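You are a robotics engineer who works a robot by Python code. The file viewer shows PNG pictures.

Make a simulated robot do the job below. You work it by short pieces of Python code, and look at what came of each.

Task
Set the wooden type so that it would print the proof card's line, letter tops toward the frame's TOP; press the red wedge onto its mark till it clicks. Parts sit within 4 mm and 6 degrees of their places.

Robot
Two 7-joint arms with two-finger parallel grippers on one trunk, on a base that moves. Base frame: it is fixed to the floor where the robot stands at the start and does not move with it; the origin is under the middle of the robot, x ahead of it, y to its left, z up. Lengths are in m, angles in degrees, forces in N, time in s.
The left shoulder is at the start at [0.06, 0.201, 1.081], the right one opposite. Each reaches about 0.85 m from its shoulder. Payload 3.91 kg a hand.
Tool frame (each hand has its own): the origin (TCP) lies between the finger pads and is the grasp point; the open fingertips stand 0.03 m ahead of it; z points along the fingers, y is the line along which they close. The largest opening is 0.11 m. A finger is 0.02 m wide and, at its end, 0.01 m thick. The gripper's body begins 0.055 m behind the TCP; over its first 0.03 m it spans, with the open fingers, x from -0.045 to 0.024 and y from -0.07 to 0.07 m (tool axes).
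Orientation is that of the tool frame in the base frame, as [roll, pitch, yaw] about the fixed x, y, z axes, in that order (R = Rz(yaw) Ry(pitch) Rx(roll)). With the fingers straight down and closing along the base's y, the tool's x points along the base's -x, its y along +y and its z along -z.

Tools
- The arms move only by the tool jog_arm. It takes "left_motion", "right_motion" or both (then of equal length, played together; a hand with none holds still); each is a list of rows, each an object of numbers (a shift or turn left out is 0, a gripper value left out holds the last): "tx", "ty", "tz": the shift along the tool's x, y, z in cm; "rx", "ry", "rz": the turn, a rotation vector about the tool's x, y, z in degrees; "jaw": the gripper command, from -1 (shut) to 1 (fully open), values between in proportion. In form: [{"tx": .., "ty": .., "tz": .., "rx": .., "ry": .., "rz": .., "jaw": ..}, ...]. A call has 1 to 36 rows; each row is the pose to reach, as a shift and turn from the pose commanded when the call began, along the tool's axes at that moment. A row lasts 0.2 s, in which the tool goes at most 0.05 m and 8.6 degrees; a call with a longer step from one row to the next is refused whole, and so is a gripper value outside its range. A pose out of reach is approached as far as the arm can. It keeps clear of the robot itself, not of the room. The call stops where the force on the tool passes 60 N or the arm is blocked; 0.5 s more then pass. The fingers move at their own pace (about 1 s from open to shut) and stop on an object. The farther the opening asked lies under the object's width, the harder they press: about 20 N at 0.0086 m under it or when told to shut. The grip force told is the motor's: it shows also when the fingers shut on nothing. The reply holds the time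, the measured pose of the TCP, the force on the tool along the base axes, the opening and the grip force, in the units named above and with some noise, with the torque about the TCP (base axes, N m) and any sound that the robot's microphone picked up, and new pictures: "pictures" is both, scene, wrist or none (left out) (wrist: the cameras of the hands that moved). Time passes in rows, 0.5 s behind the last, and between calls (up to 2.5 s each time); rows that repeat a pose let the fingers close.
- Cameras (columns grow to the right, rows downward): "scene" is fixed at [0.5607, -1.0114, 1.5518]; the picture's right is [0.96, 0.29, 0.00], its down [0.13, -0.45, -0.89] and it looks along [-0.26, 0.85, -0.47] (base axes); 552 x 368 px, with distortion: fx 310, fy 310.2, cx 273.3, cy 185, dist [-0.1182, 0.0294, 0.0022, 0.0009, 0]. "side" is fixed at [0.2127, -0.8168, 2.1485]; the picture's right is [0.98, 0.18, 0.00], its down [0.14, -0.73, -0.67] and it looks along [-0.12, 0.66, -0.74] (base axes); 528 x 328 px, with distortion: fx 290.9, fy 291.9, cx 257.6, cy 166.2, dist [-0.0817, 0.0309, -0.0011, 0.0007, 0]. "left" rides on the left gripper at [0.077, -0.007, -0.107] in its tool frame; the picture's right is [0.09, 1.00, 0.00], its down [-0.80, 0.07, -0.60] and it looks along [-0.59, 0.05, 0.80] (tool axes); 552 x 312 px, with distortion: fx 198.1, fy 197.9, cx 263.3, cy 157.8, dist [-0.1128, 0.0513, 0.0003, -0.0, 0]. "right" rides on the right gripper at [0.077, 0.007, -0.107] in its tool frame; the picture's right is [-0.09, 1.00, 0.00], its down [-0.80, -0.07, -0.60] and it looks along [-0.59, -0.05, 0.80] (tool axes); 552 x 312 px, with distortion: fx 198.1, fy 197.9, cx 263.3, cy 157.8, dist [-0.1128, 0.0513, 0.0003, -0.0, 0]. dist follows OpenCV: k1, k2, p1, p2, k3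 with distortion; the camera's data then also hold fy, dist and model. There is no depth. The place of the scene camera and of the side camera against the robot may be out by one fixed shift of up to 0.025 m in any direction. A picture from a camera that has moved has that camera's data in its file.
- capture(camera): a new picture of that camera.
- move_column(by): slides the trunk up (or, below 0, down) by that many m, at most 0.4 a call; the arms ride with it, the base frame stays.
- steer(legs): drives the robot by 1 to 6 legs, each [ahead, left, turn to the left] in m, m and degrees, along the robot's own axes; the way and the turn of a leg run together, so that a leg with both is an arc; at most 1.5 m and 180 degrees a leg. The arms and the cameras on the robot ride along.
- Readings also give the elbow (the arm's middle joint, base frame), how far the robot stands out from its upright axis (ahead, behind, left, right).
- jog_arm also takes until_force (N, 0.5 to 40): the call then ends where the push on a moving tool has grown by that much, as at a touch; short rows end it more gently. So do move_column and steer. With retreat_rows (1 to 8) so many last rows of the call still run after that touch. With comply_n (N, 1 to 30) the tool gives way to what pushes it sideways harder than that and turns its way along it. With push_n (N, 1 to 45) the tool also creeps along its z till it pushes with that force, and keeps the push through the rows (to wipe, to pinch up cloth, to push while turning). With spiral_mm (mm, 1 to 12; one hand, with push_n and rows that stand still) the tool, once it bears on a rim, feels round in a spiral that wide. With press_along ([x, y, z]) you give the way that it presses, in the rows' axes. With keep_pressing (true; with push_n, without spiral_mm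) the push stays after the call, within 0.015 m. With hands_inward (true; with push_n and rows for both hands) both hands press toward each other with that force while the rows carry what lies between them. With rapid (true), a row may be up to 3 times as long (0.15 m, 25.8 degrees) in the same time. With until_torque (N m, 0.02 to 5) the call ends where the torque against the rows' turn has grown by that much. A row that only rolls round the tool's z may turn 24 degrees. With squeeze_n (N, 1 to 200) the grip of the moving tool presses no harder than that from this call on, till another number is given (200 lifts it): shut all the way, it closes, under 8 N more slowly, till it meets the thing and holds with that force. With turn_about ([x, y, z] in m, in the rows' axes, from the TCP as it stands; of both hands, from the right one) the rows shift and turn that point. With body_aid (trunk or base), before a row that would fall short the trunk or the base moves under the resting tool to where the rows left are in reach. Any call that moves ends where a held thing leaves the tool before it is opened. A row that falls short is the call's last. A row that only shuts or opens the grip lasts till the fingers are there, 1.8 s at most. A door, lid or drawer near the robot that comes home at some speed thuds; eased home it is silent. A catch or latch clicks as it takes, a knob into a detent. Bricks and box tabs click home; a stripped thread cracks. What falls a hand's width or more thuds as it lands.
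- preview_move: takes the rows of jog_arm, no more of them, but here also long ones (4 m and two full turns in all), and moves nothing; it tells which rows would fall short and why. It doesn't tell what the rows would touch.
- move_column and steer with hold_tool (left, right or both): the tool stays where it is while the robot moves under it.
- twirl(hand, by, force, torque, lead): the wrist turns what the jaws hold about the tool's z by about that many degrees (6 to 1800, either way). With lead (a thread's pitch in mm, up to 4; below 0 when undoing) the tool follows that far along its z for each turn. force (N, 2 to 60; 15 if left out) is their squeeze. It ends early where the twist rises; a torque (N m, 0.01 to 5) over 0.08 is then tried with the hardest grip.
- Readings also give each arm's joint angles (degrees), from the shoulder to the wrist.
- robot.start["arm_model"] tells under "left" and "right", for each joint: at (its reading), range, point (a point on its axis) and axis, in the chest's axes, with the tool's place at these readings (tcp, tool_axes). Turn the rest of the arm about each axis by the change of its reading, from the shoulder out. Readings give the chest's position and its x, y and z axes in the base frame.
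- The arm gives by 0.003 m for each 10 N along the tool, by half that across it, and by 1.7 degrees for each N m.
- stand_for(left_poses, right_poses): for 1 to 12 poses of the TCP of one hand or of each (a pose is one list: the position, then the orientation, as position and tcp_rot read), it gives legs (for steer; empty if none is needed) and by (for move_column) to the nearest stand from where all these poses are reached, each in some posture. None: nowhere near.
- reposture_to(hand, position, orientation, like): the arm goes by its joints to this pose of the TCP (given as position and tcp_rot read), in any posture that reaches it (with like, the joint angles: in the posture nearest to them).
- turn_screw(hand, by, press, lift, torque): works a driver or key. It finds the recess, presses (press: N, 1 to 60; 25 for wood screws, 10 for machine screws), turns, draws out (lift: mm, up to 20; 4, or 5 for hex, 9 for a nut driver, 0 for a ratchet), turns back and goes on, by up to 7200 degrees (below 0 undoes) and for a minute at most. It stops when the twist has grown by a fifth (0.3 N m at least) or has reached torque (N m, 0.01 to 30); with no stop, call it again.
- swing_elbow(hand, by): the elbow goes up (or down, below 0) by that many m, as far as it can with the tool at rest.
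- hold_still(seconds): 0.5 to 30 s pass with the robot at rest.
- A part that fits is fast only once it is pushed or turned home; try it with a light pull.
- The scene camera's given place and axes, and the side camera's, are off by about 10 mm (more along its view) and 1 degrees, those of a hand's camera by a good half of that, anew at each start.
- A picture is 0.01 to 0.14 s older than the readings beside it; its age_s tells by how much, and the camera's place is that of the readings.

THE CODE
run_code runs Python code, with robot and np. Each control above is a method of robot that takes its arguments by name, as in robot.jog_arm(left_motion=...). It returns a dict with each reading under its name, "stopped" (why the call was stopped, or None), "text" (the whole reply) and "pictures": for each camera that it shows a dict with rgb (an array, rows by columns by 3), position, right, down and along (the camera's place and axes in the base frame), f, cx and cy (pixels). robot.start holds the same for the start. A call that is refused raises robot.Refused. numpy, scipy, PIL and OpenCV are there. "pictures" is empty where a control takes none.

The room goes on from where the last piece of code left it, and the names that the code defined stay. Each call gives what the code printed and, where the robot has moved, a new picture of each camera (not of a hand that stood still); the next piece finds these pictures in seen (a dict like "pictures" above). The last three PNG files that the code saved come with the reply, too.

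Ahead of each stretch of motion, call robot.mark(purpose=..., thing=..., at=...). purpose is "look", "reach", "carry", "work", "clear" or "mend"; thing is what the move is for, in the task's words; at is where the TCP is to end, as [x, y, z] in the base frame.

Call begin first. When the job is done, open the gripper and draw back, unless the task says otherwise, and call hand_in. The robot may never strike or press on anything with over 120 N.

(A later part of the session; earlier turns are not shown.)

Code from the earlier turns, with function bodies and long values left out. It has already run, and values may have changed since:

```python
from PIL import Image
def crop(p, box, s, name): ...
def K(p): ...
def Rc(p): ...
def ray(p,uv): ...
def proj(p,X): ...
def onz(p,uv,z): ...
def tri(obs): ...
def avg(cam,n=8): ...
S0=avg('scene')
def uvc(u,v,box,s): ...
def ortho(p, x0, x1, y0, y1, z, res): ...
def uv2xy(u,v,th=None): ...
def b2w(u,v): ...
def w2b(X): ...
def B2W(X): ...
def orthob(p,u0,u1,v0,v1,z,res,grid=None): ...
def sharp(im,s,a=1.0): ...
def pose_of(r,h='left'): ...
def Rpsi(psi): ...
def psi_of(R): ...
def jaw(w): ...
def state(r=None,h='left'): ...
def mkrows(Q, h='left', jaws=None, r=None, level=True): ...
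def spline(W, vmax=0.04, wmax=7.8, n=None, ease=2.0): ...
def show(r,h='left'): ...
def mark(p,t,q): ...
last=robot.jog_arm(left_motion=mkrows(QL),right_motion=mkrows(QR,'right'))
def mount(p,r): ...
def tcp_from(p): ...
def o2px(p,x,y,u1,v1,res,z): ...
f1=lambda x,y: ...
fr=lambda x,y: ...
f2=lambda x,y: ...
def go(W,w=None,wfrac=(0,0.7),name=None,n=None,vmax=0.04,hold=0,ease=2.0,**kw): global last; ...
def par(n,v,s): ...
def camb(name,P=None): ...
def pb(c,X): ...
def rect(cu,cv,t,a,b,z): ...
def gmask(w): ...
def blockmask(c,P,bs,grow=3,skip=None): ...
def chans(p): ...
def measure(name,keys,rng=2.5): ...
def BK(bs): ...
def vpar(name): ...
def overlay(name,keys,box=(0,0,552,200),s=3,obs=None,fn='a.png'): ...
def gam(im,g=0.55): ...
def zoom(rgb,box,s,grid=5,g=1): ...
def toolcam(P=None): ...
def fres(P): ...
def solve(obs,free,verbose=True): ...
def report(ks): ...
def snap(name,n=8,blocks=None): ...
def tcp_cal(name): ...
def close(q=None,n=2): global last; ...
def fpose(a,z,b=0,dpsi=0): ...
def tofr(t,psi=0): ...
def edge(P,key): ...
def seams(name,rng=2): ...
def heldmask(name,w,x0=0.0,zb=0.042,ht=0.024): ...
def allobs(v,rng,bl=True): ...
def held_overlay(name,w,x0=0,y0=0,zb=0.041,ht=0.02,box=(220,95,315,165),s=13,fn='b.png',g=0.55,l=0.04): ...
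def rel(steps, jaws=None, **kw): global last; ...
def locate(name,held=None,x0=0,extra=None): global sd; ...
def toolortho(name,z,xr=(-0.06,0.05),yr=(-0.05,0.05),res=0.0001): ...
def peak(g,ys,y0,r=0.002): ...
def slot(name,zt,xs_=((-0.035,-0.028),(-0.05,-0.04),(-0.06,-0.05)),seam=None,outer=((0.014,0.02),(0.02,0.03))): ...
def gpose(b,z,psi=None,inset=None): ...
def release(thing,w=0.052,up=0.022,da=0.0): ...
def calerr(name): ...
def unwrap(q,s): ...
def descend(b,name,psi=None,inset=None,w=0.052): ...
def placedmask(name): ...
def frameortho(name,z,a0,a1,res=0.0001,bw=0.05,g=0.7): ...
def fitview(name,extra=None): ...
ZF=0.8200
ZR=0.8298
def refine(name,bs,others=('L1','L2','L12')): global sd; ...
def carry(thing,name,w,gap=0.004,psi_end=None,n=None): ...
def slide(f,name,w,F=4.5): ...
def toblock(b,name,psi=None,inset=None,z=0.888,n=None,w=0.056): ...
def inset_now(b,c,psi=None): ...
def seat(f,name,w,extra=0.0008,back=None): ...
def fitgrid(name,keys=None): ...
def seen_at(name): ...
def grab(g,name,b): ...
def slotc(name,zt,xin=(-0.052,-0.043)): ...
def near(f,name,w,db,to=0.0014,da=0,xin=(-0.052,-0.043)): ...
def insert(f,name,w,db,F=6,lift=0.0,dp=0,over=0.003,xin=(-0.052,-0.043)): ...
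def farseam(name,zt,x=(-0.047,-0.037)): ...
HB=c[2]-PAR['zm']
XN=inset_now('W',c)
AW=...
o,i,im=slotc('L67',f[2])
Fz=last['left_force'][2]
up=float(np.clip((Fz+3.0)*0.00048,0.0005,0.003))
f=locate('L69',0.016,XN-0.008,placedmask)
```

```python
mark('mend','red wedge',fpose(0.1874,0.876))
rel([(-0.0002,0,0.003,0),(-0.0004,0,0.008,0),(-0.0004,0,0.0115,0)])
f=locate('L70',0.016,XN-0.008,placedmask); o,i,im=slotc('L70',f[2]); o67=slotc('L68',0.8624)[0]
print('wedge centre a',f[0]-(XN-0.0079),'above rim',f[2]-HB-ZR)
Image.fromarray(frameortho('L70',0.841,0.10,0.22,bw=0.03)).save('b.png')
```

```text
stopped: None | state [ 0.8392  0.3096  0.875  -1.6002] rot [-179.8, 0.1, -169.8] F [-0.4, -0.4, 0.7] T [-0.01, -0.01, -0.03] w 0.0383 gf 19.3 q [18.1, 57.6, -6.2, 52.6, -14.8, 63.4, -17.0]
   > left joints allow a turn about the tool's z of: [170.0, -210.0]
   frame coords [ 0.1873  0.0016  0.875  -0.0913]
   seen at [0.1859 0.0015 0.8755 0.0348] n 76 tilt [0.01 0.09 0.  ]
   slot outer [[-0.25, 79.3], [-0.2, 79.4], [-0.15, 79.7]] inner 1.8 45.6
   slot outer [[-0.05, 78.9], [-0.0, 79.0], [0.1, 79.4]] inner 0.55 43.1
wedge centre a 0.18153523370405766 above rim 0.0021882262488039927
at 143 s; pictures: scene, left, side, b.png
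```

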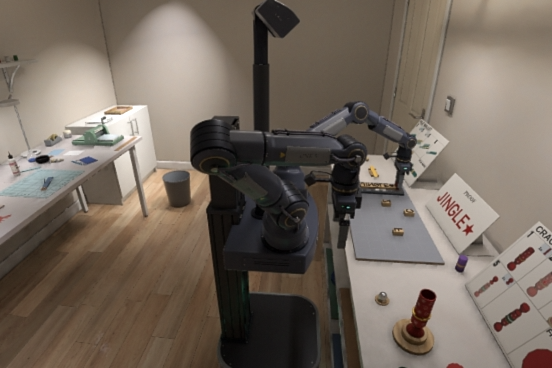

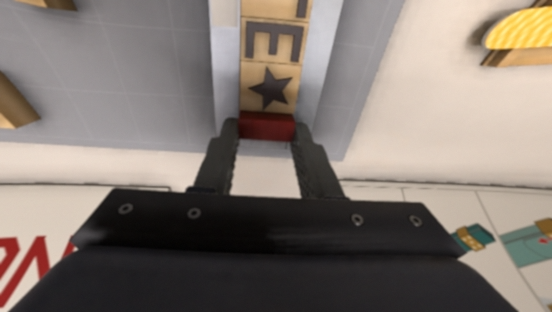

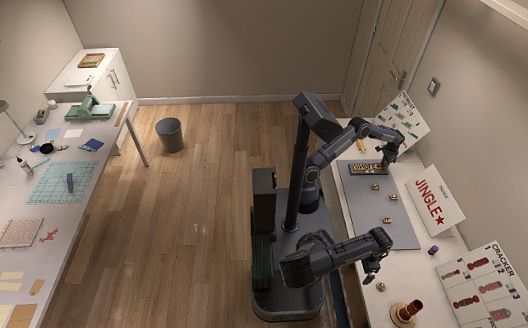

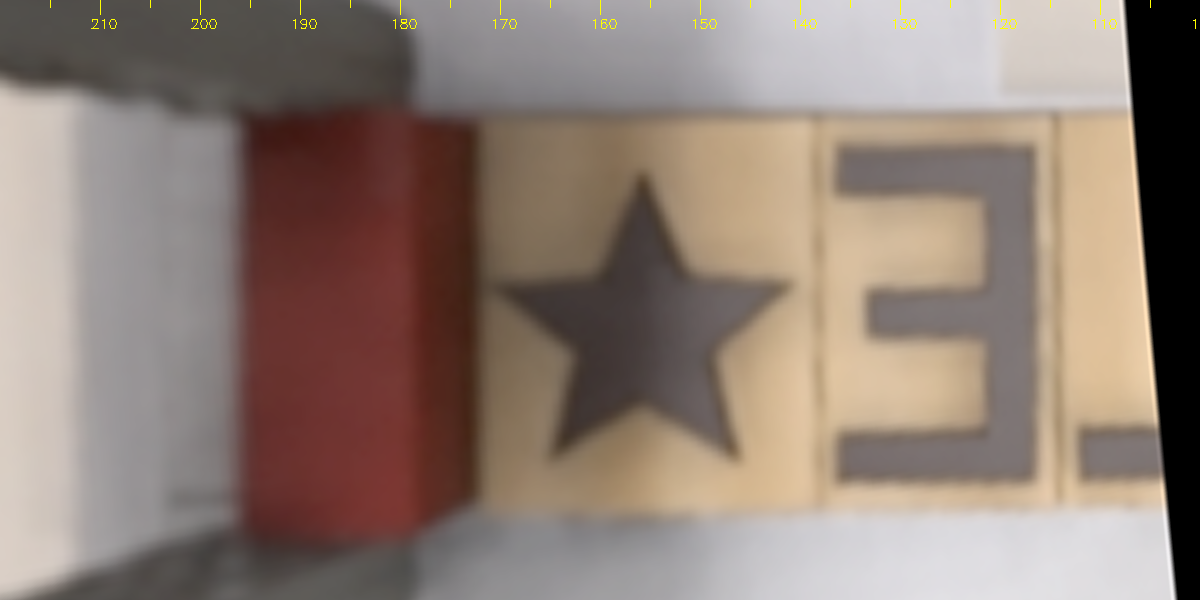

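```python
mark('work','red wedge',fpose(0.1875,0.8624))
zs=[-0.003,-0.007,-0.0105,-0.013,-0.015,-0.017,-0.019,-0.021,-0.0225,-0.0225]
rel([(0.0006 if k==0 else 0.0011,0.0001,z,0) for k,z in enumerate(zs)],until_force=26)
print(last.get('heard'))
f=locate('L71',0.016,XN-0.008,placedmask); slotc('L71',f[2])
print('wedge centre a',f[0]-(XN-0.0079),'above floor',f[2]-HB-ZF)
held_overlay('L71',0.0158,XN-0.0079,0.0003,zb=HB,fn='b.png',l=0.038)
```

```text
stopped: None | state [ 0.8403  0.3089  0.8614 -1.4999] rot [-179.9, -0.1, -169.7] F [-2.9, -1.2, 19.6] T [-0.1, 0.3, 0.03] w 0.0385 gf 19.7 q [18.5, 59.7, -6.3, 51.2, -14.8, 62.8, -17.0]
   > left joints allow a turn about the tool's z of: [170.0, -210.0]
   > heard: snap
   frame coords [0.1884 0.0009 0.8614 0.009 ]
snap
   seen at [0.1878 0.0013 0.8625 0.0973] n 84 tilt [0.03 0.21 0.  ]
   slot outer [[-0.05, 78.9], [-0.05, 79.1], [0.1, 79.4]] inner 0.05 41.7
wedge centre a 0.1834042637431882 above floor -0.0009725059698120209
at 146 s; pictures: scene, left, side, b.png
```

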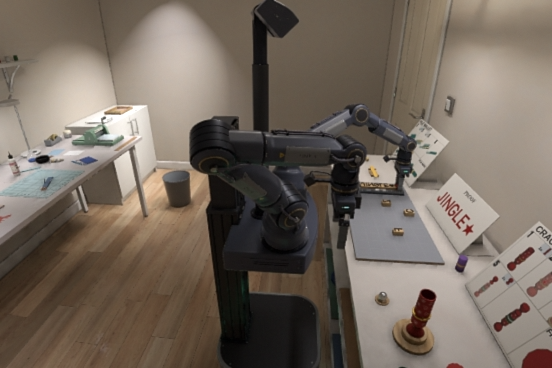

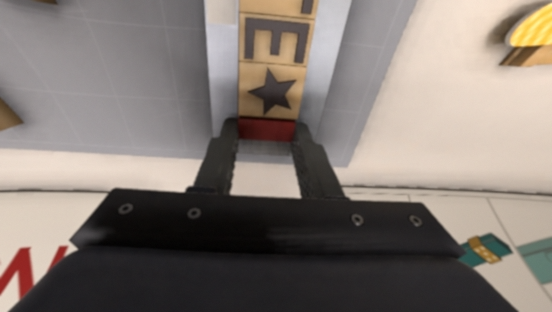

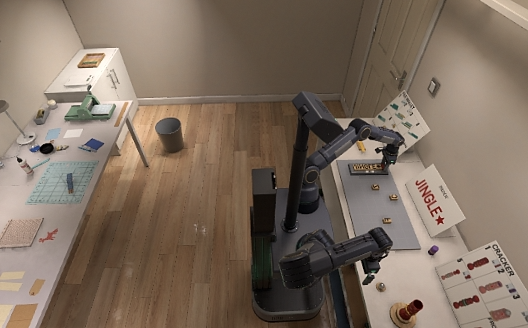

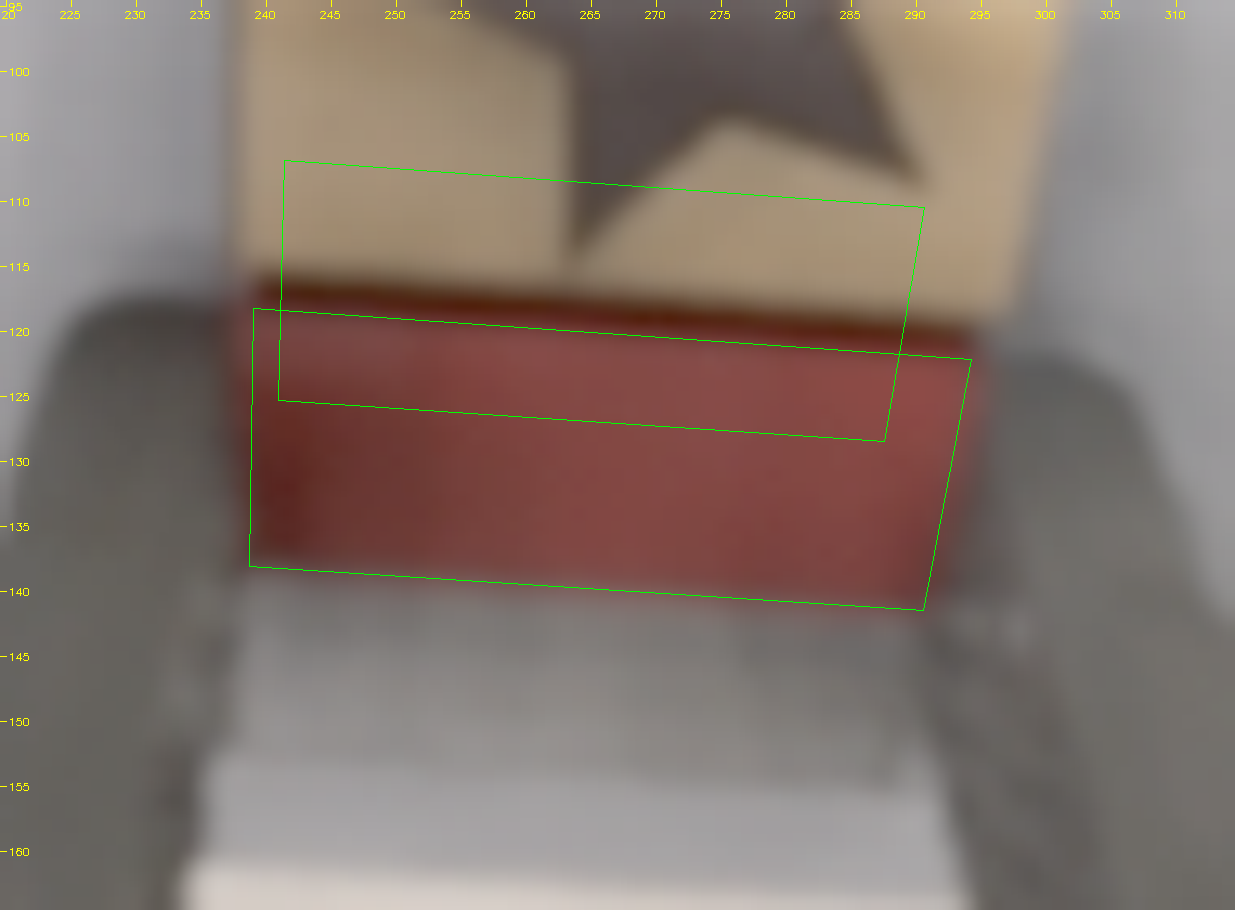

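```python
rel([(0,0,0.003,0),(0,0,0.006,0),(0,0,0.008,0),(0,0,0.0088,0),(0,0,0.0088,0),(0,0,0.0088,0)])
print(last.get('heard'))
Fz=last['left_force'][2]
if not last.get('heard') and Fz>-0.9:
    up=float(np.clip((Fz+1.3)*0.0005,0.0003,0.0025)); print('up',up)
    rel([(0,0,up*k,0) for k in(0.4,0.7,0.9,1,1,1)])
    print(last.get('heard'))
f=locate('L72',0.016,XN-0.008,placedmask)
print('wedge centre a',f[0]-(XN-0.0079),'above floor',f[2]-HB-ZF)
held_overlay('L72',0.0158,XN-0.0079,0.0003,zb=HB,fn='b.png',l=0.038)
```

```text
stopped: None | state [ 0.8403  0.3089  0.8614 -1.4999] rot [-179.9, -0.1, -169.7] F [0.0, 0.8, 4.3] T [-0.03, 0.09, 0.01] w 0.038 gf 20.0 q [18.4, 59.3, -6.3, 51.8, -14.8, 62.6, -17.0]
   > left joints allow a turn about the tool's z of: [170.0, -210.0]
   frame coords [0.1884 0.0009 0.8614 0.009 ]
None
up 0.0025
stopped: None | state [ 0.8403  0.309   0.8614 -1.4998] rot [-179.8, -0.1, -169.7] F [1.4, -0.2, -4.6] T [0.02, 0.05, 0.0] w 0.038 gf 20.1 q [18.4, 59.0, -6.3, 52.1, -14.8, 62.4, -16.9]
   > left joints allow a turn about the tool's z of: [170.0, -210.0]
   frame coords [0.1885 0.001  0.8614 0.0091]
None
   seen at [0.1877 0.0013 0.8625 0.0785] n 85 tilt [0.07 0.2  0.  ]
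wedge centre a 0.1833949635296841 above floor -0.0009715274897443837
at 148 s; pictures: scene, side, b.png
```

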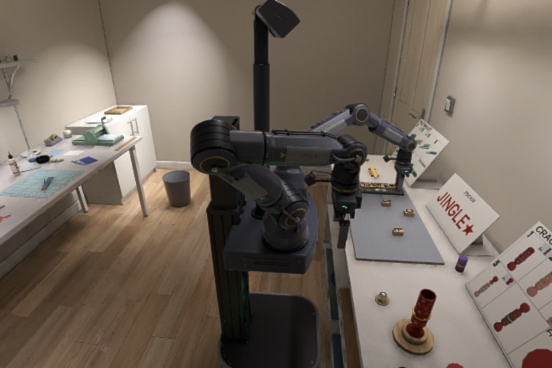

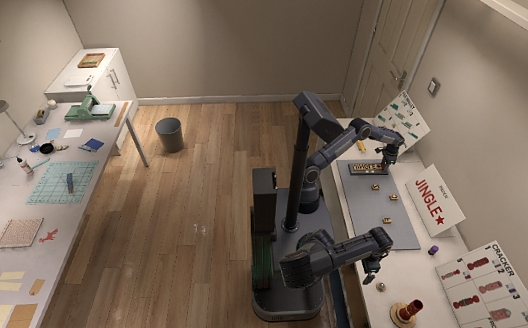

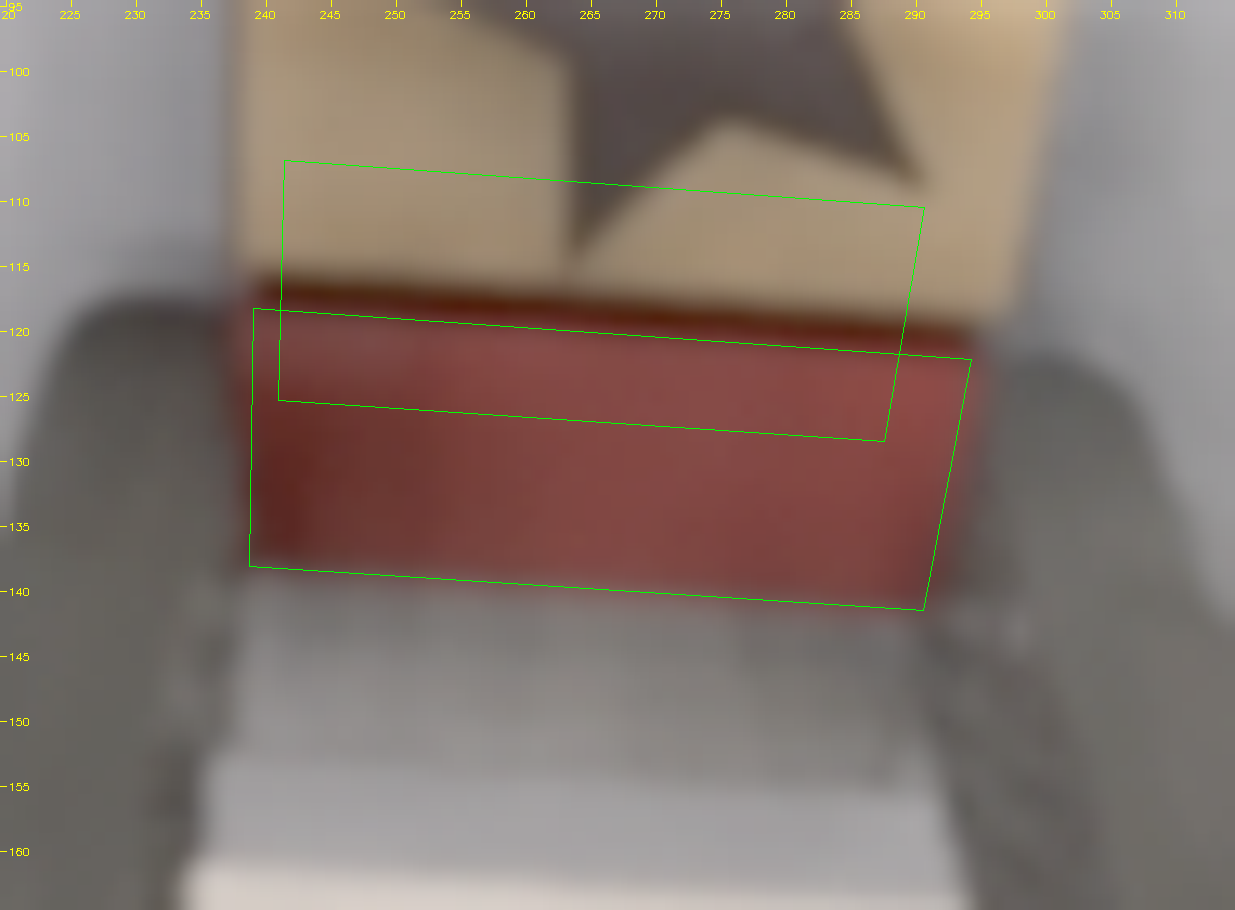

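```python
end=[0.715,0.30,0.985,-1.5]
mark('clear','red wedge',end)
rel([(0,0,-0.0015,0),(0,0,-0.0017,0),(0,0,-0.0017,0),(0,0,-0.0017,0),(0,0,-0.0017,0),(0,0,0.003,0),(0,0,0.012,0),(0,0,0.024,0)],jaws=[None,None]+[jaw(0.054)]*6)
print(last.get('heard'))
snap('L73'); fitview('L73',placedmask)
s=state()
go([[s[0]-0.02,s[1],0.925,-1.5],end],w=0.11,name='L74',vmax=0.035)
print(last.get('heard'))
AEND=0.191; fitview('L74',placedmask)
Image.fromarray(frameortho('L73',0.841,0.10,0.22,bw=0.03)).save('a.png')
im=sharp(frameortho('L74',0.841,-0.03,0.22,res=0.0002,bw=0.05,g=0.9),6,0.8)
Image.fromarray(np.vstack([im,im[:,::-1]])).save('b.png')
S2=avg('scene');D2=avg('side')
a=np.hstack([np.array(Image.fromarray(p['rgb']).crop((320,110,552,368)).resize((696,774),Image.LANCZOS)) for p in(S0,S2)])
Image.fromarray(a).save('c.png')
```

```text
stopped: None | state [ 0.84    0.3083  0.8885 -1.4998] rot [-179.8, -0.1, -169.7] F [0.4, -0.1, -1.0] T [-0.04, -0.01, -0.01] w 0.0542 gf 0.2 q [17.6, 56.9, -6.3, 51.6, -14.7, 65.3, -17.0]
   > left joints allow a turn about the tool's z of: [170.0, -210.0]
   frame coords [1.881e-01 3.000e-04 8.885e-01 9.100e-03]
None
stopped: None | state [ 0.7139  0.2999  0.9836 -1.4   ] rot [180.0, 0.4, -169.6] F [-0.1, -1.0, -1.3] T [0.01, -0.01, -0.02] w 0.1097 gf 0.0 q [15.2, 28.3, -8.1, 85.6, -16.9, 59.3, -16.2]
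   > left joints allow a turn about the tool's z of: [170.0, -240.0]
   mount [ 0.0774 -0.0071 -0.1073]
None
at 152 s; pictures: scene, left, side, a.png, b.png, c.png
```

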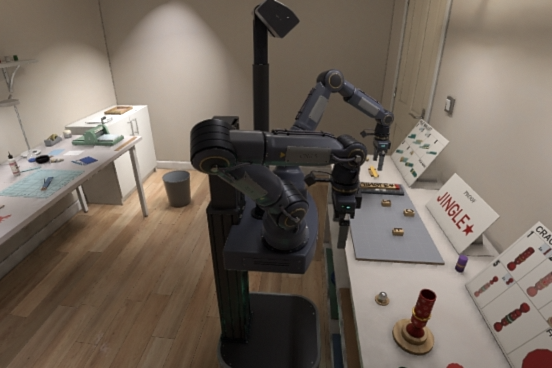

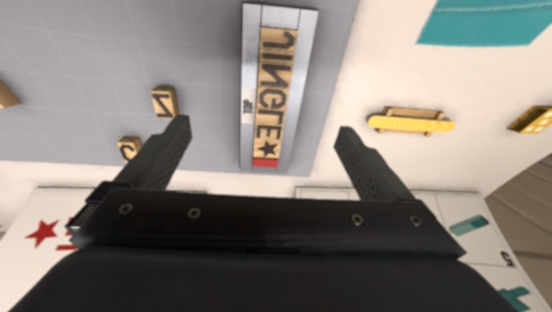

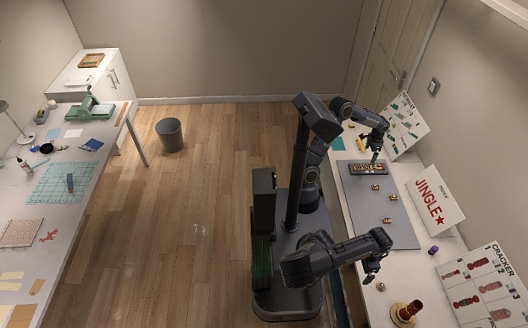

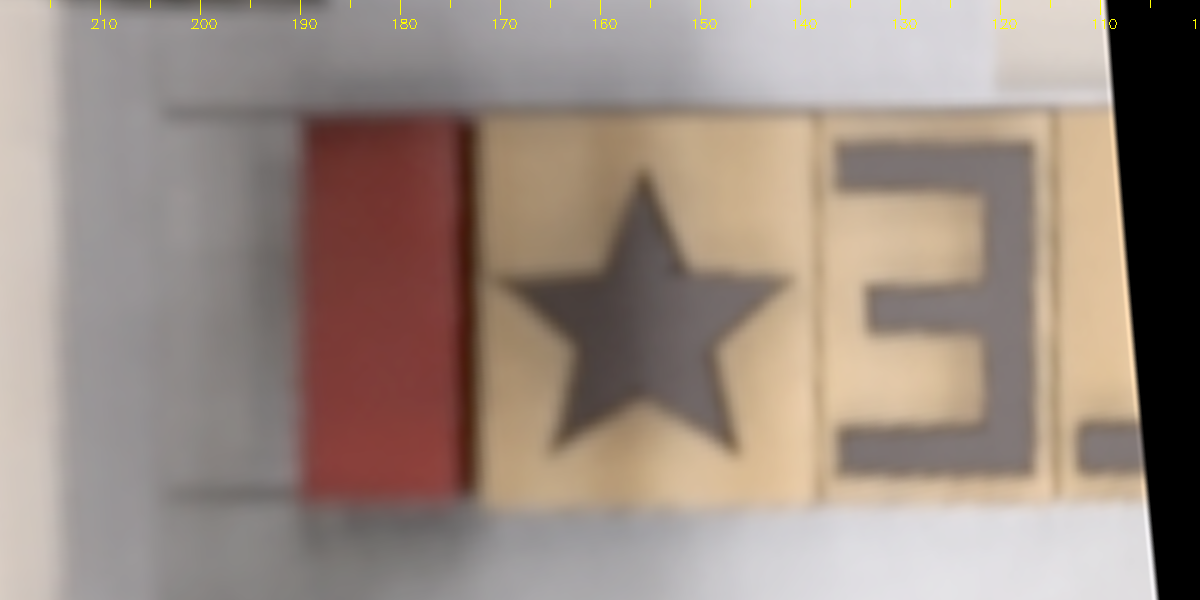

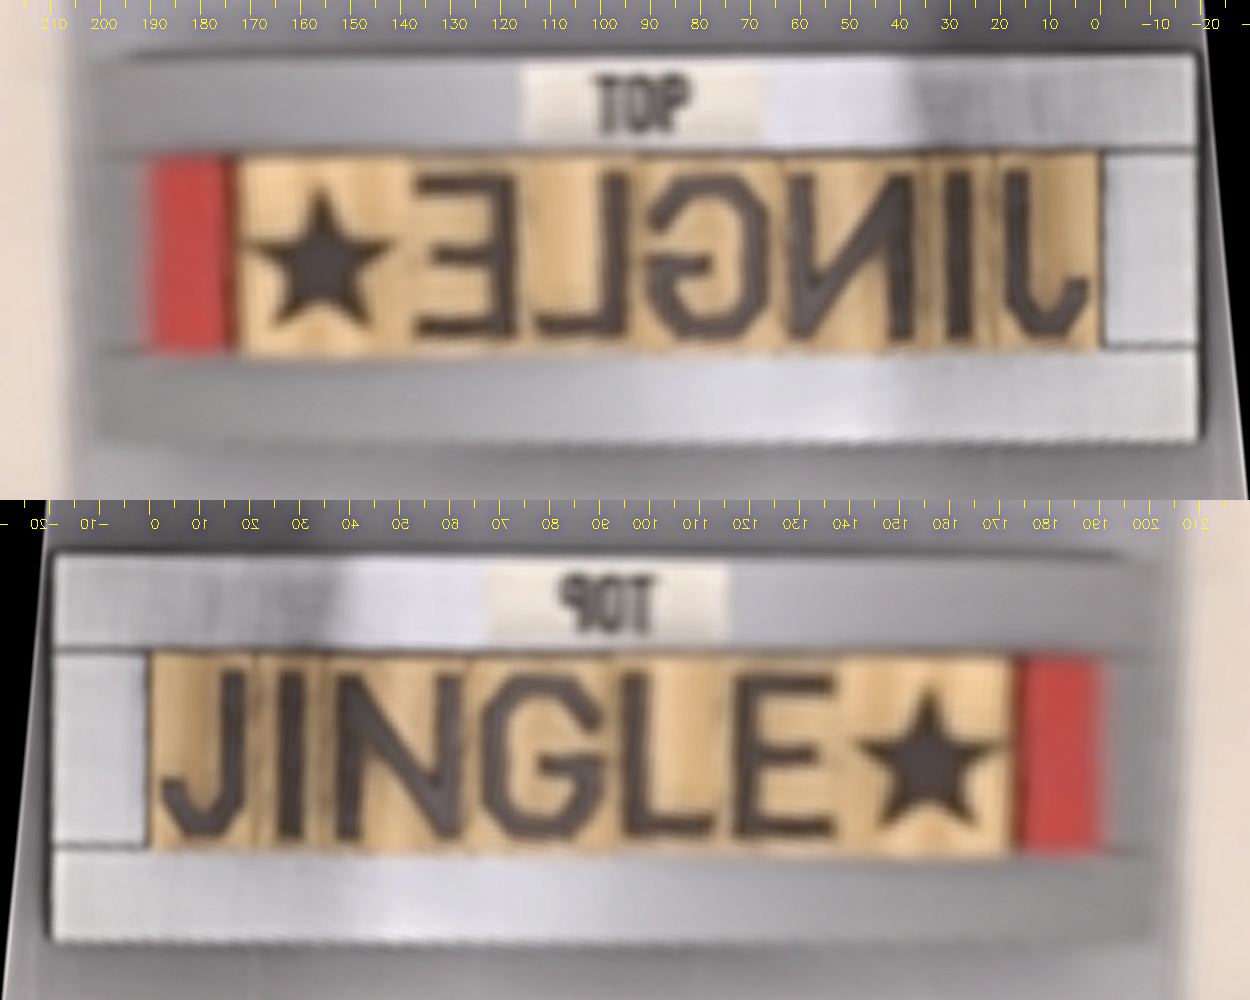

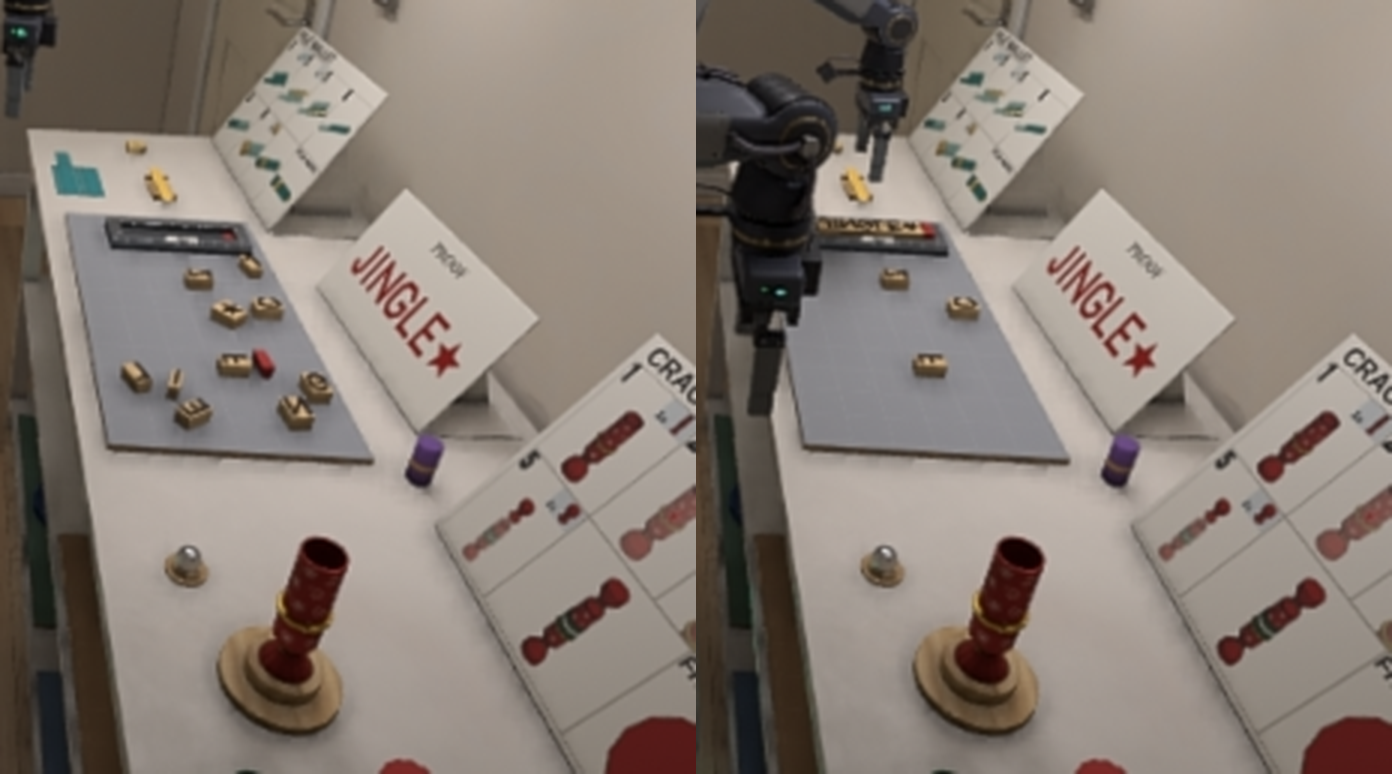

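Request:
hand_in()

```text
Handed in.
```

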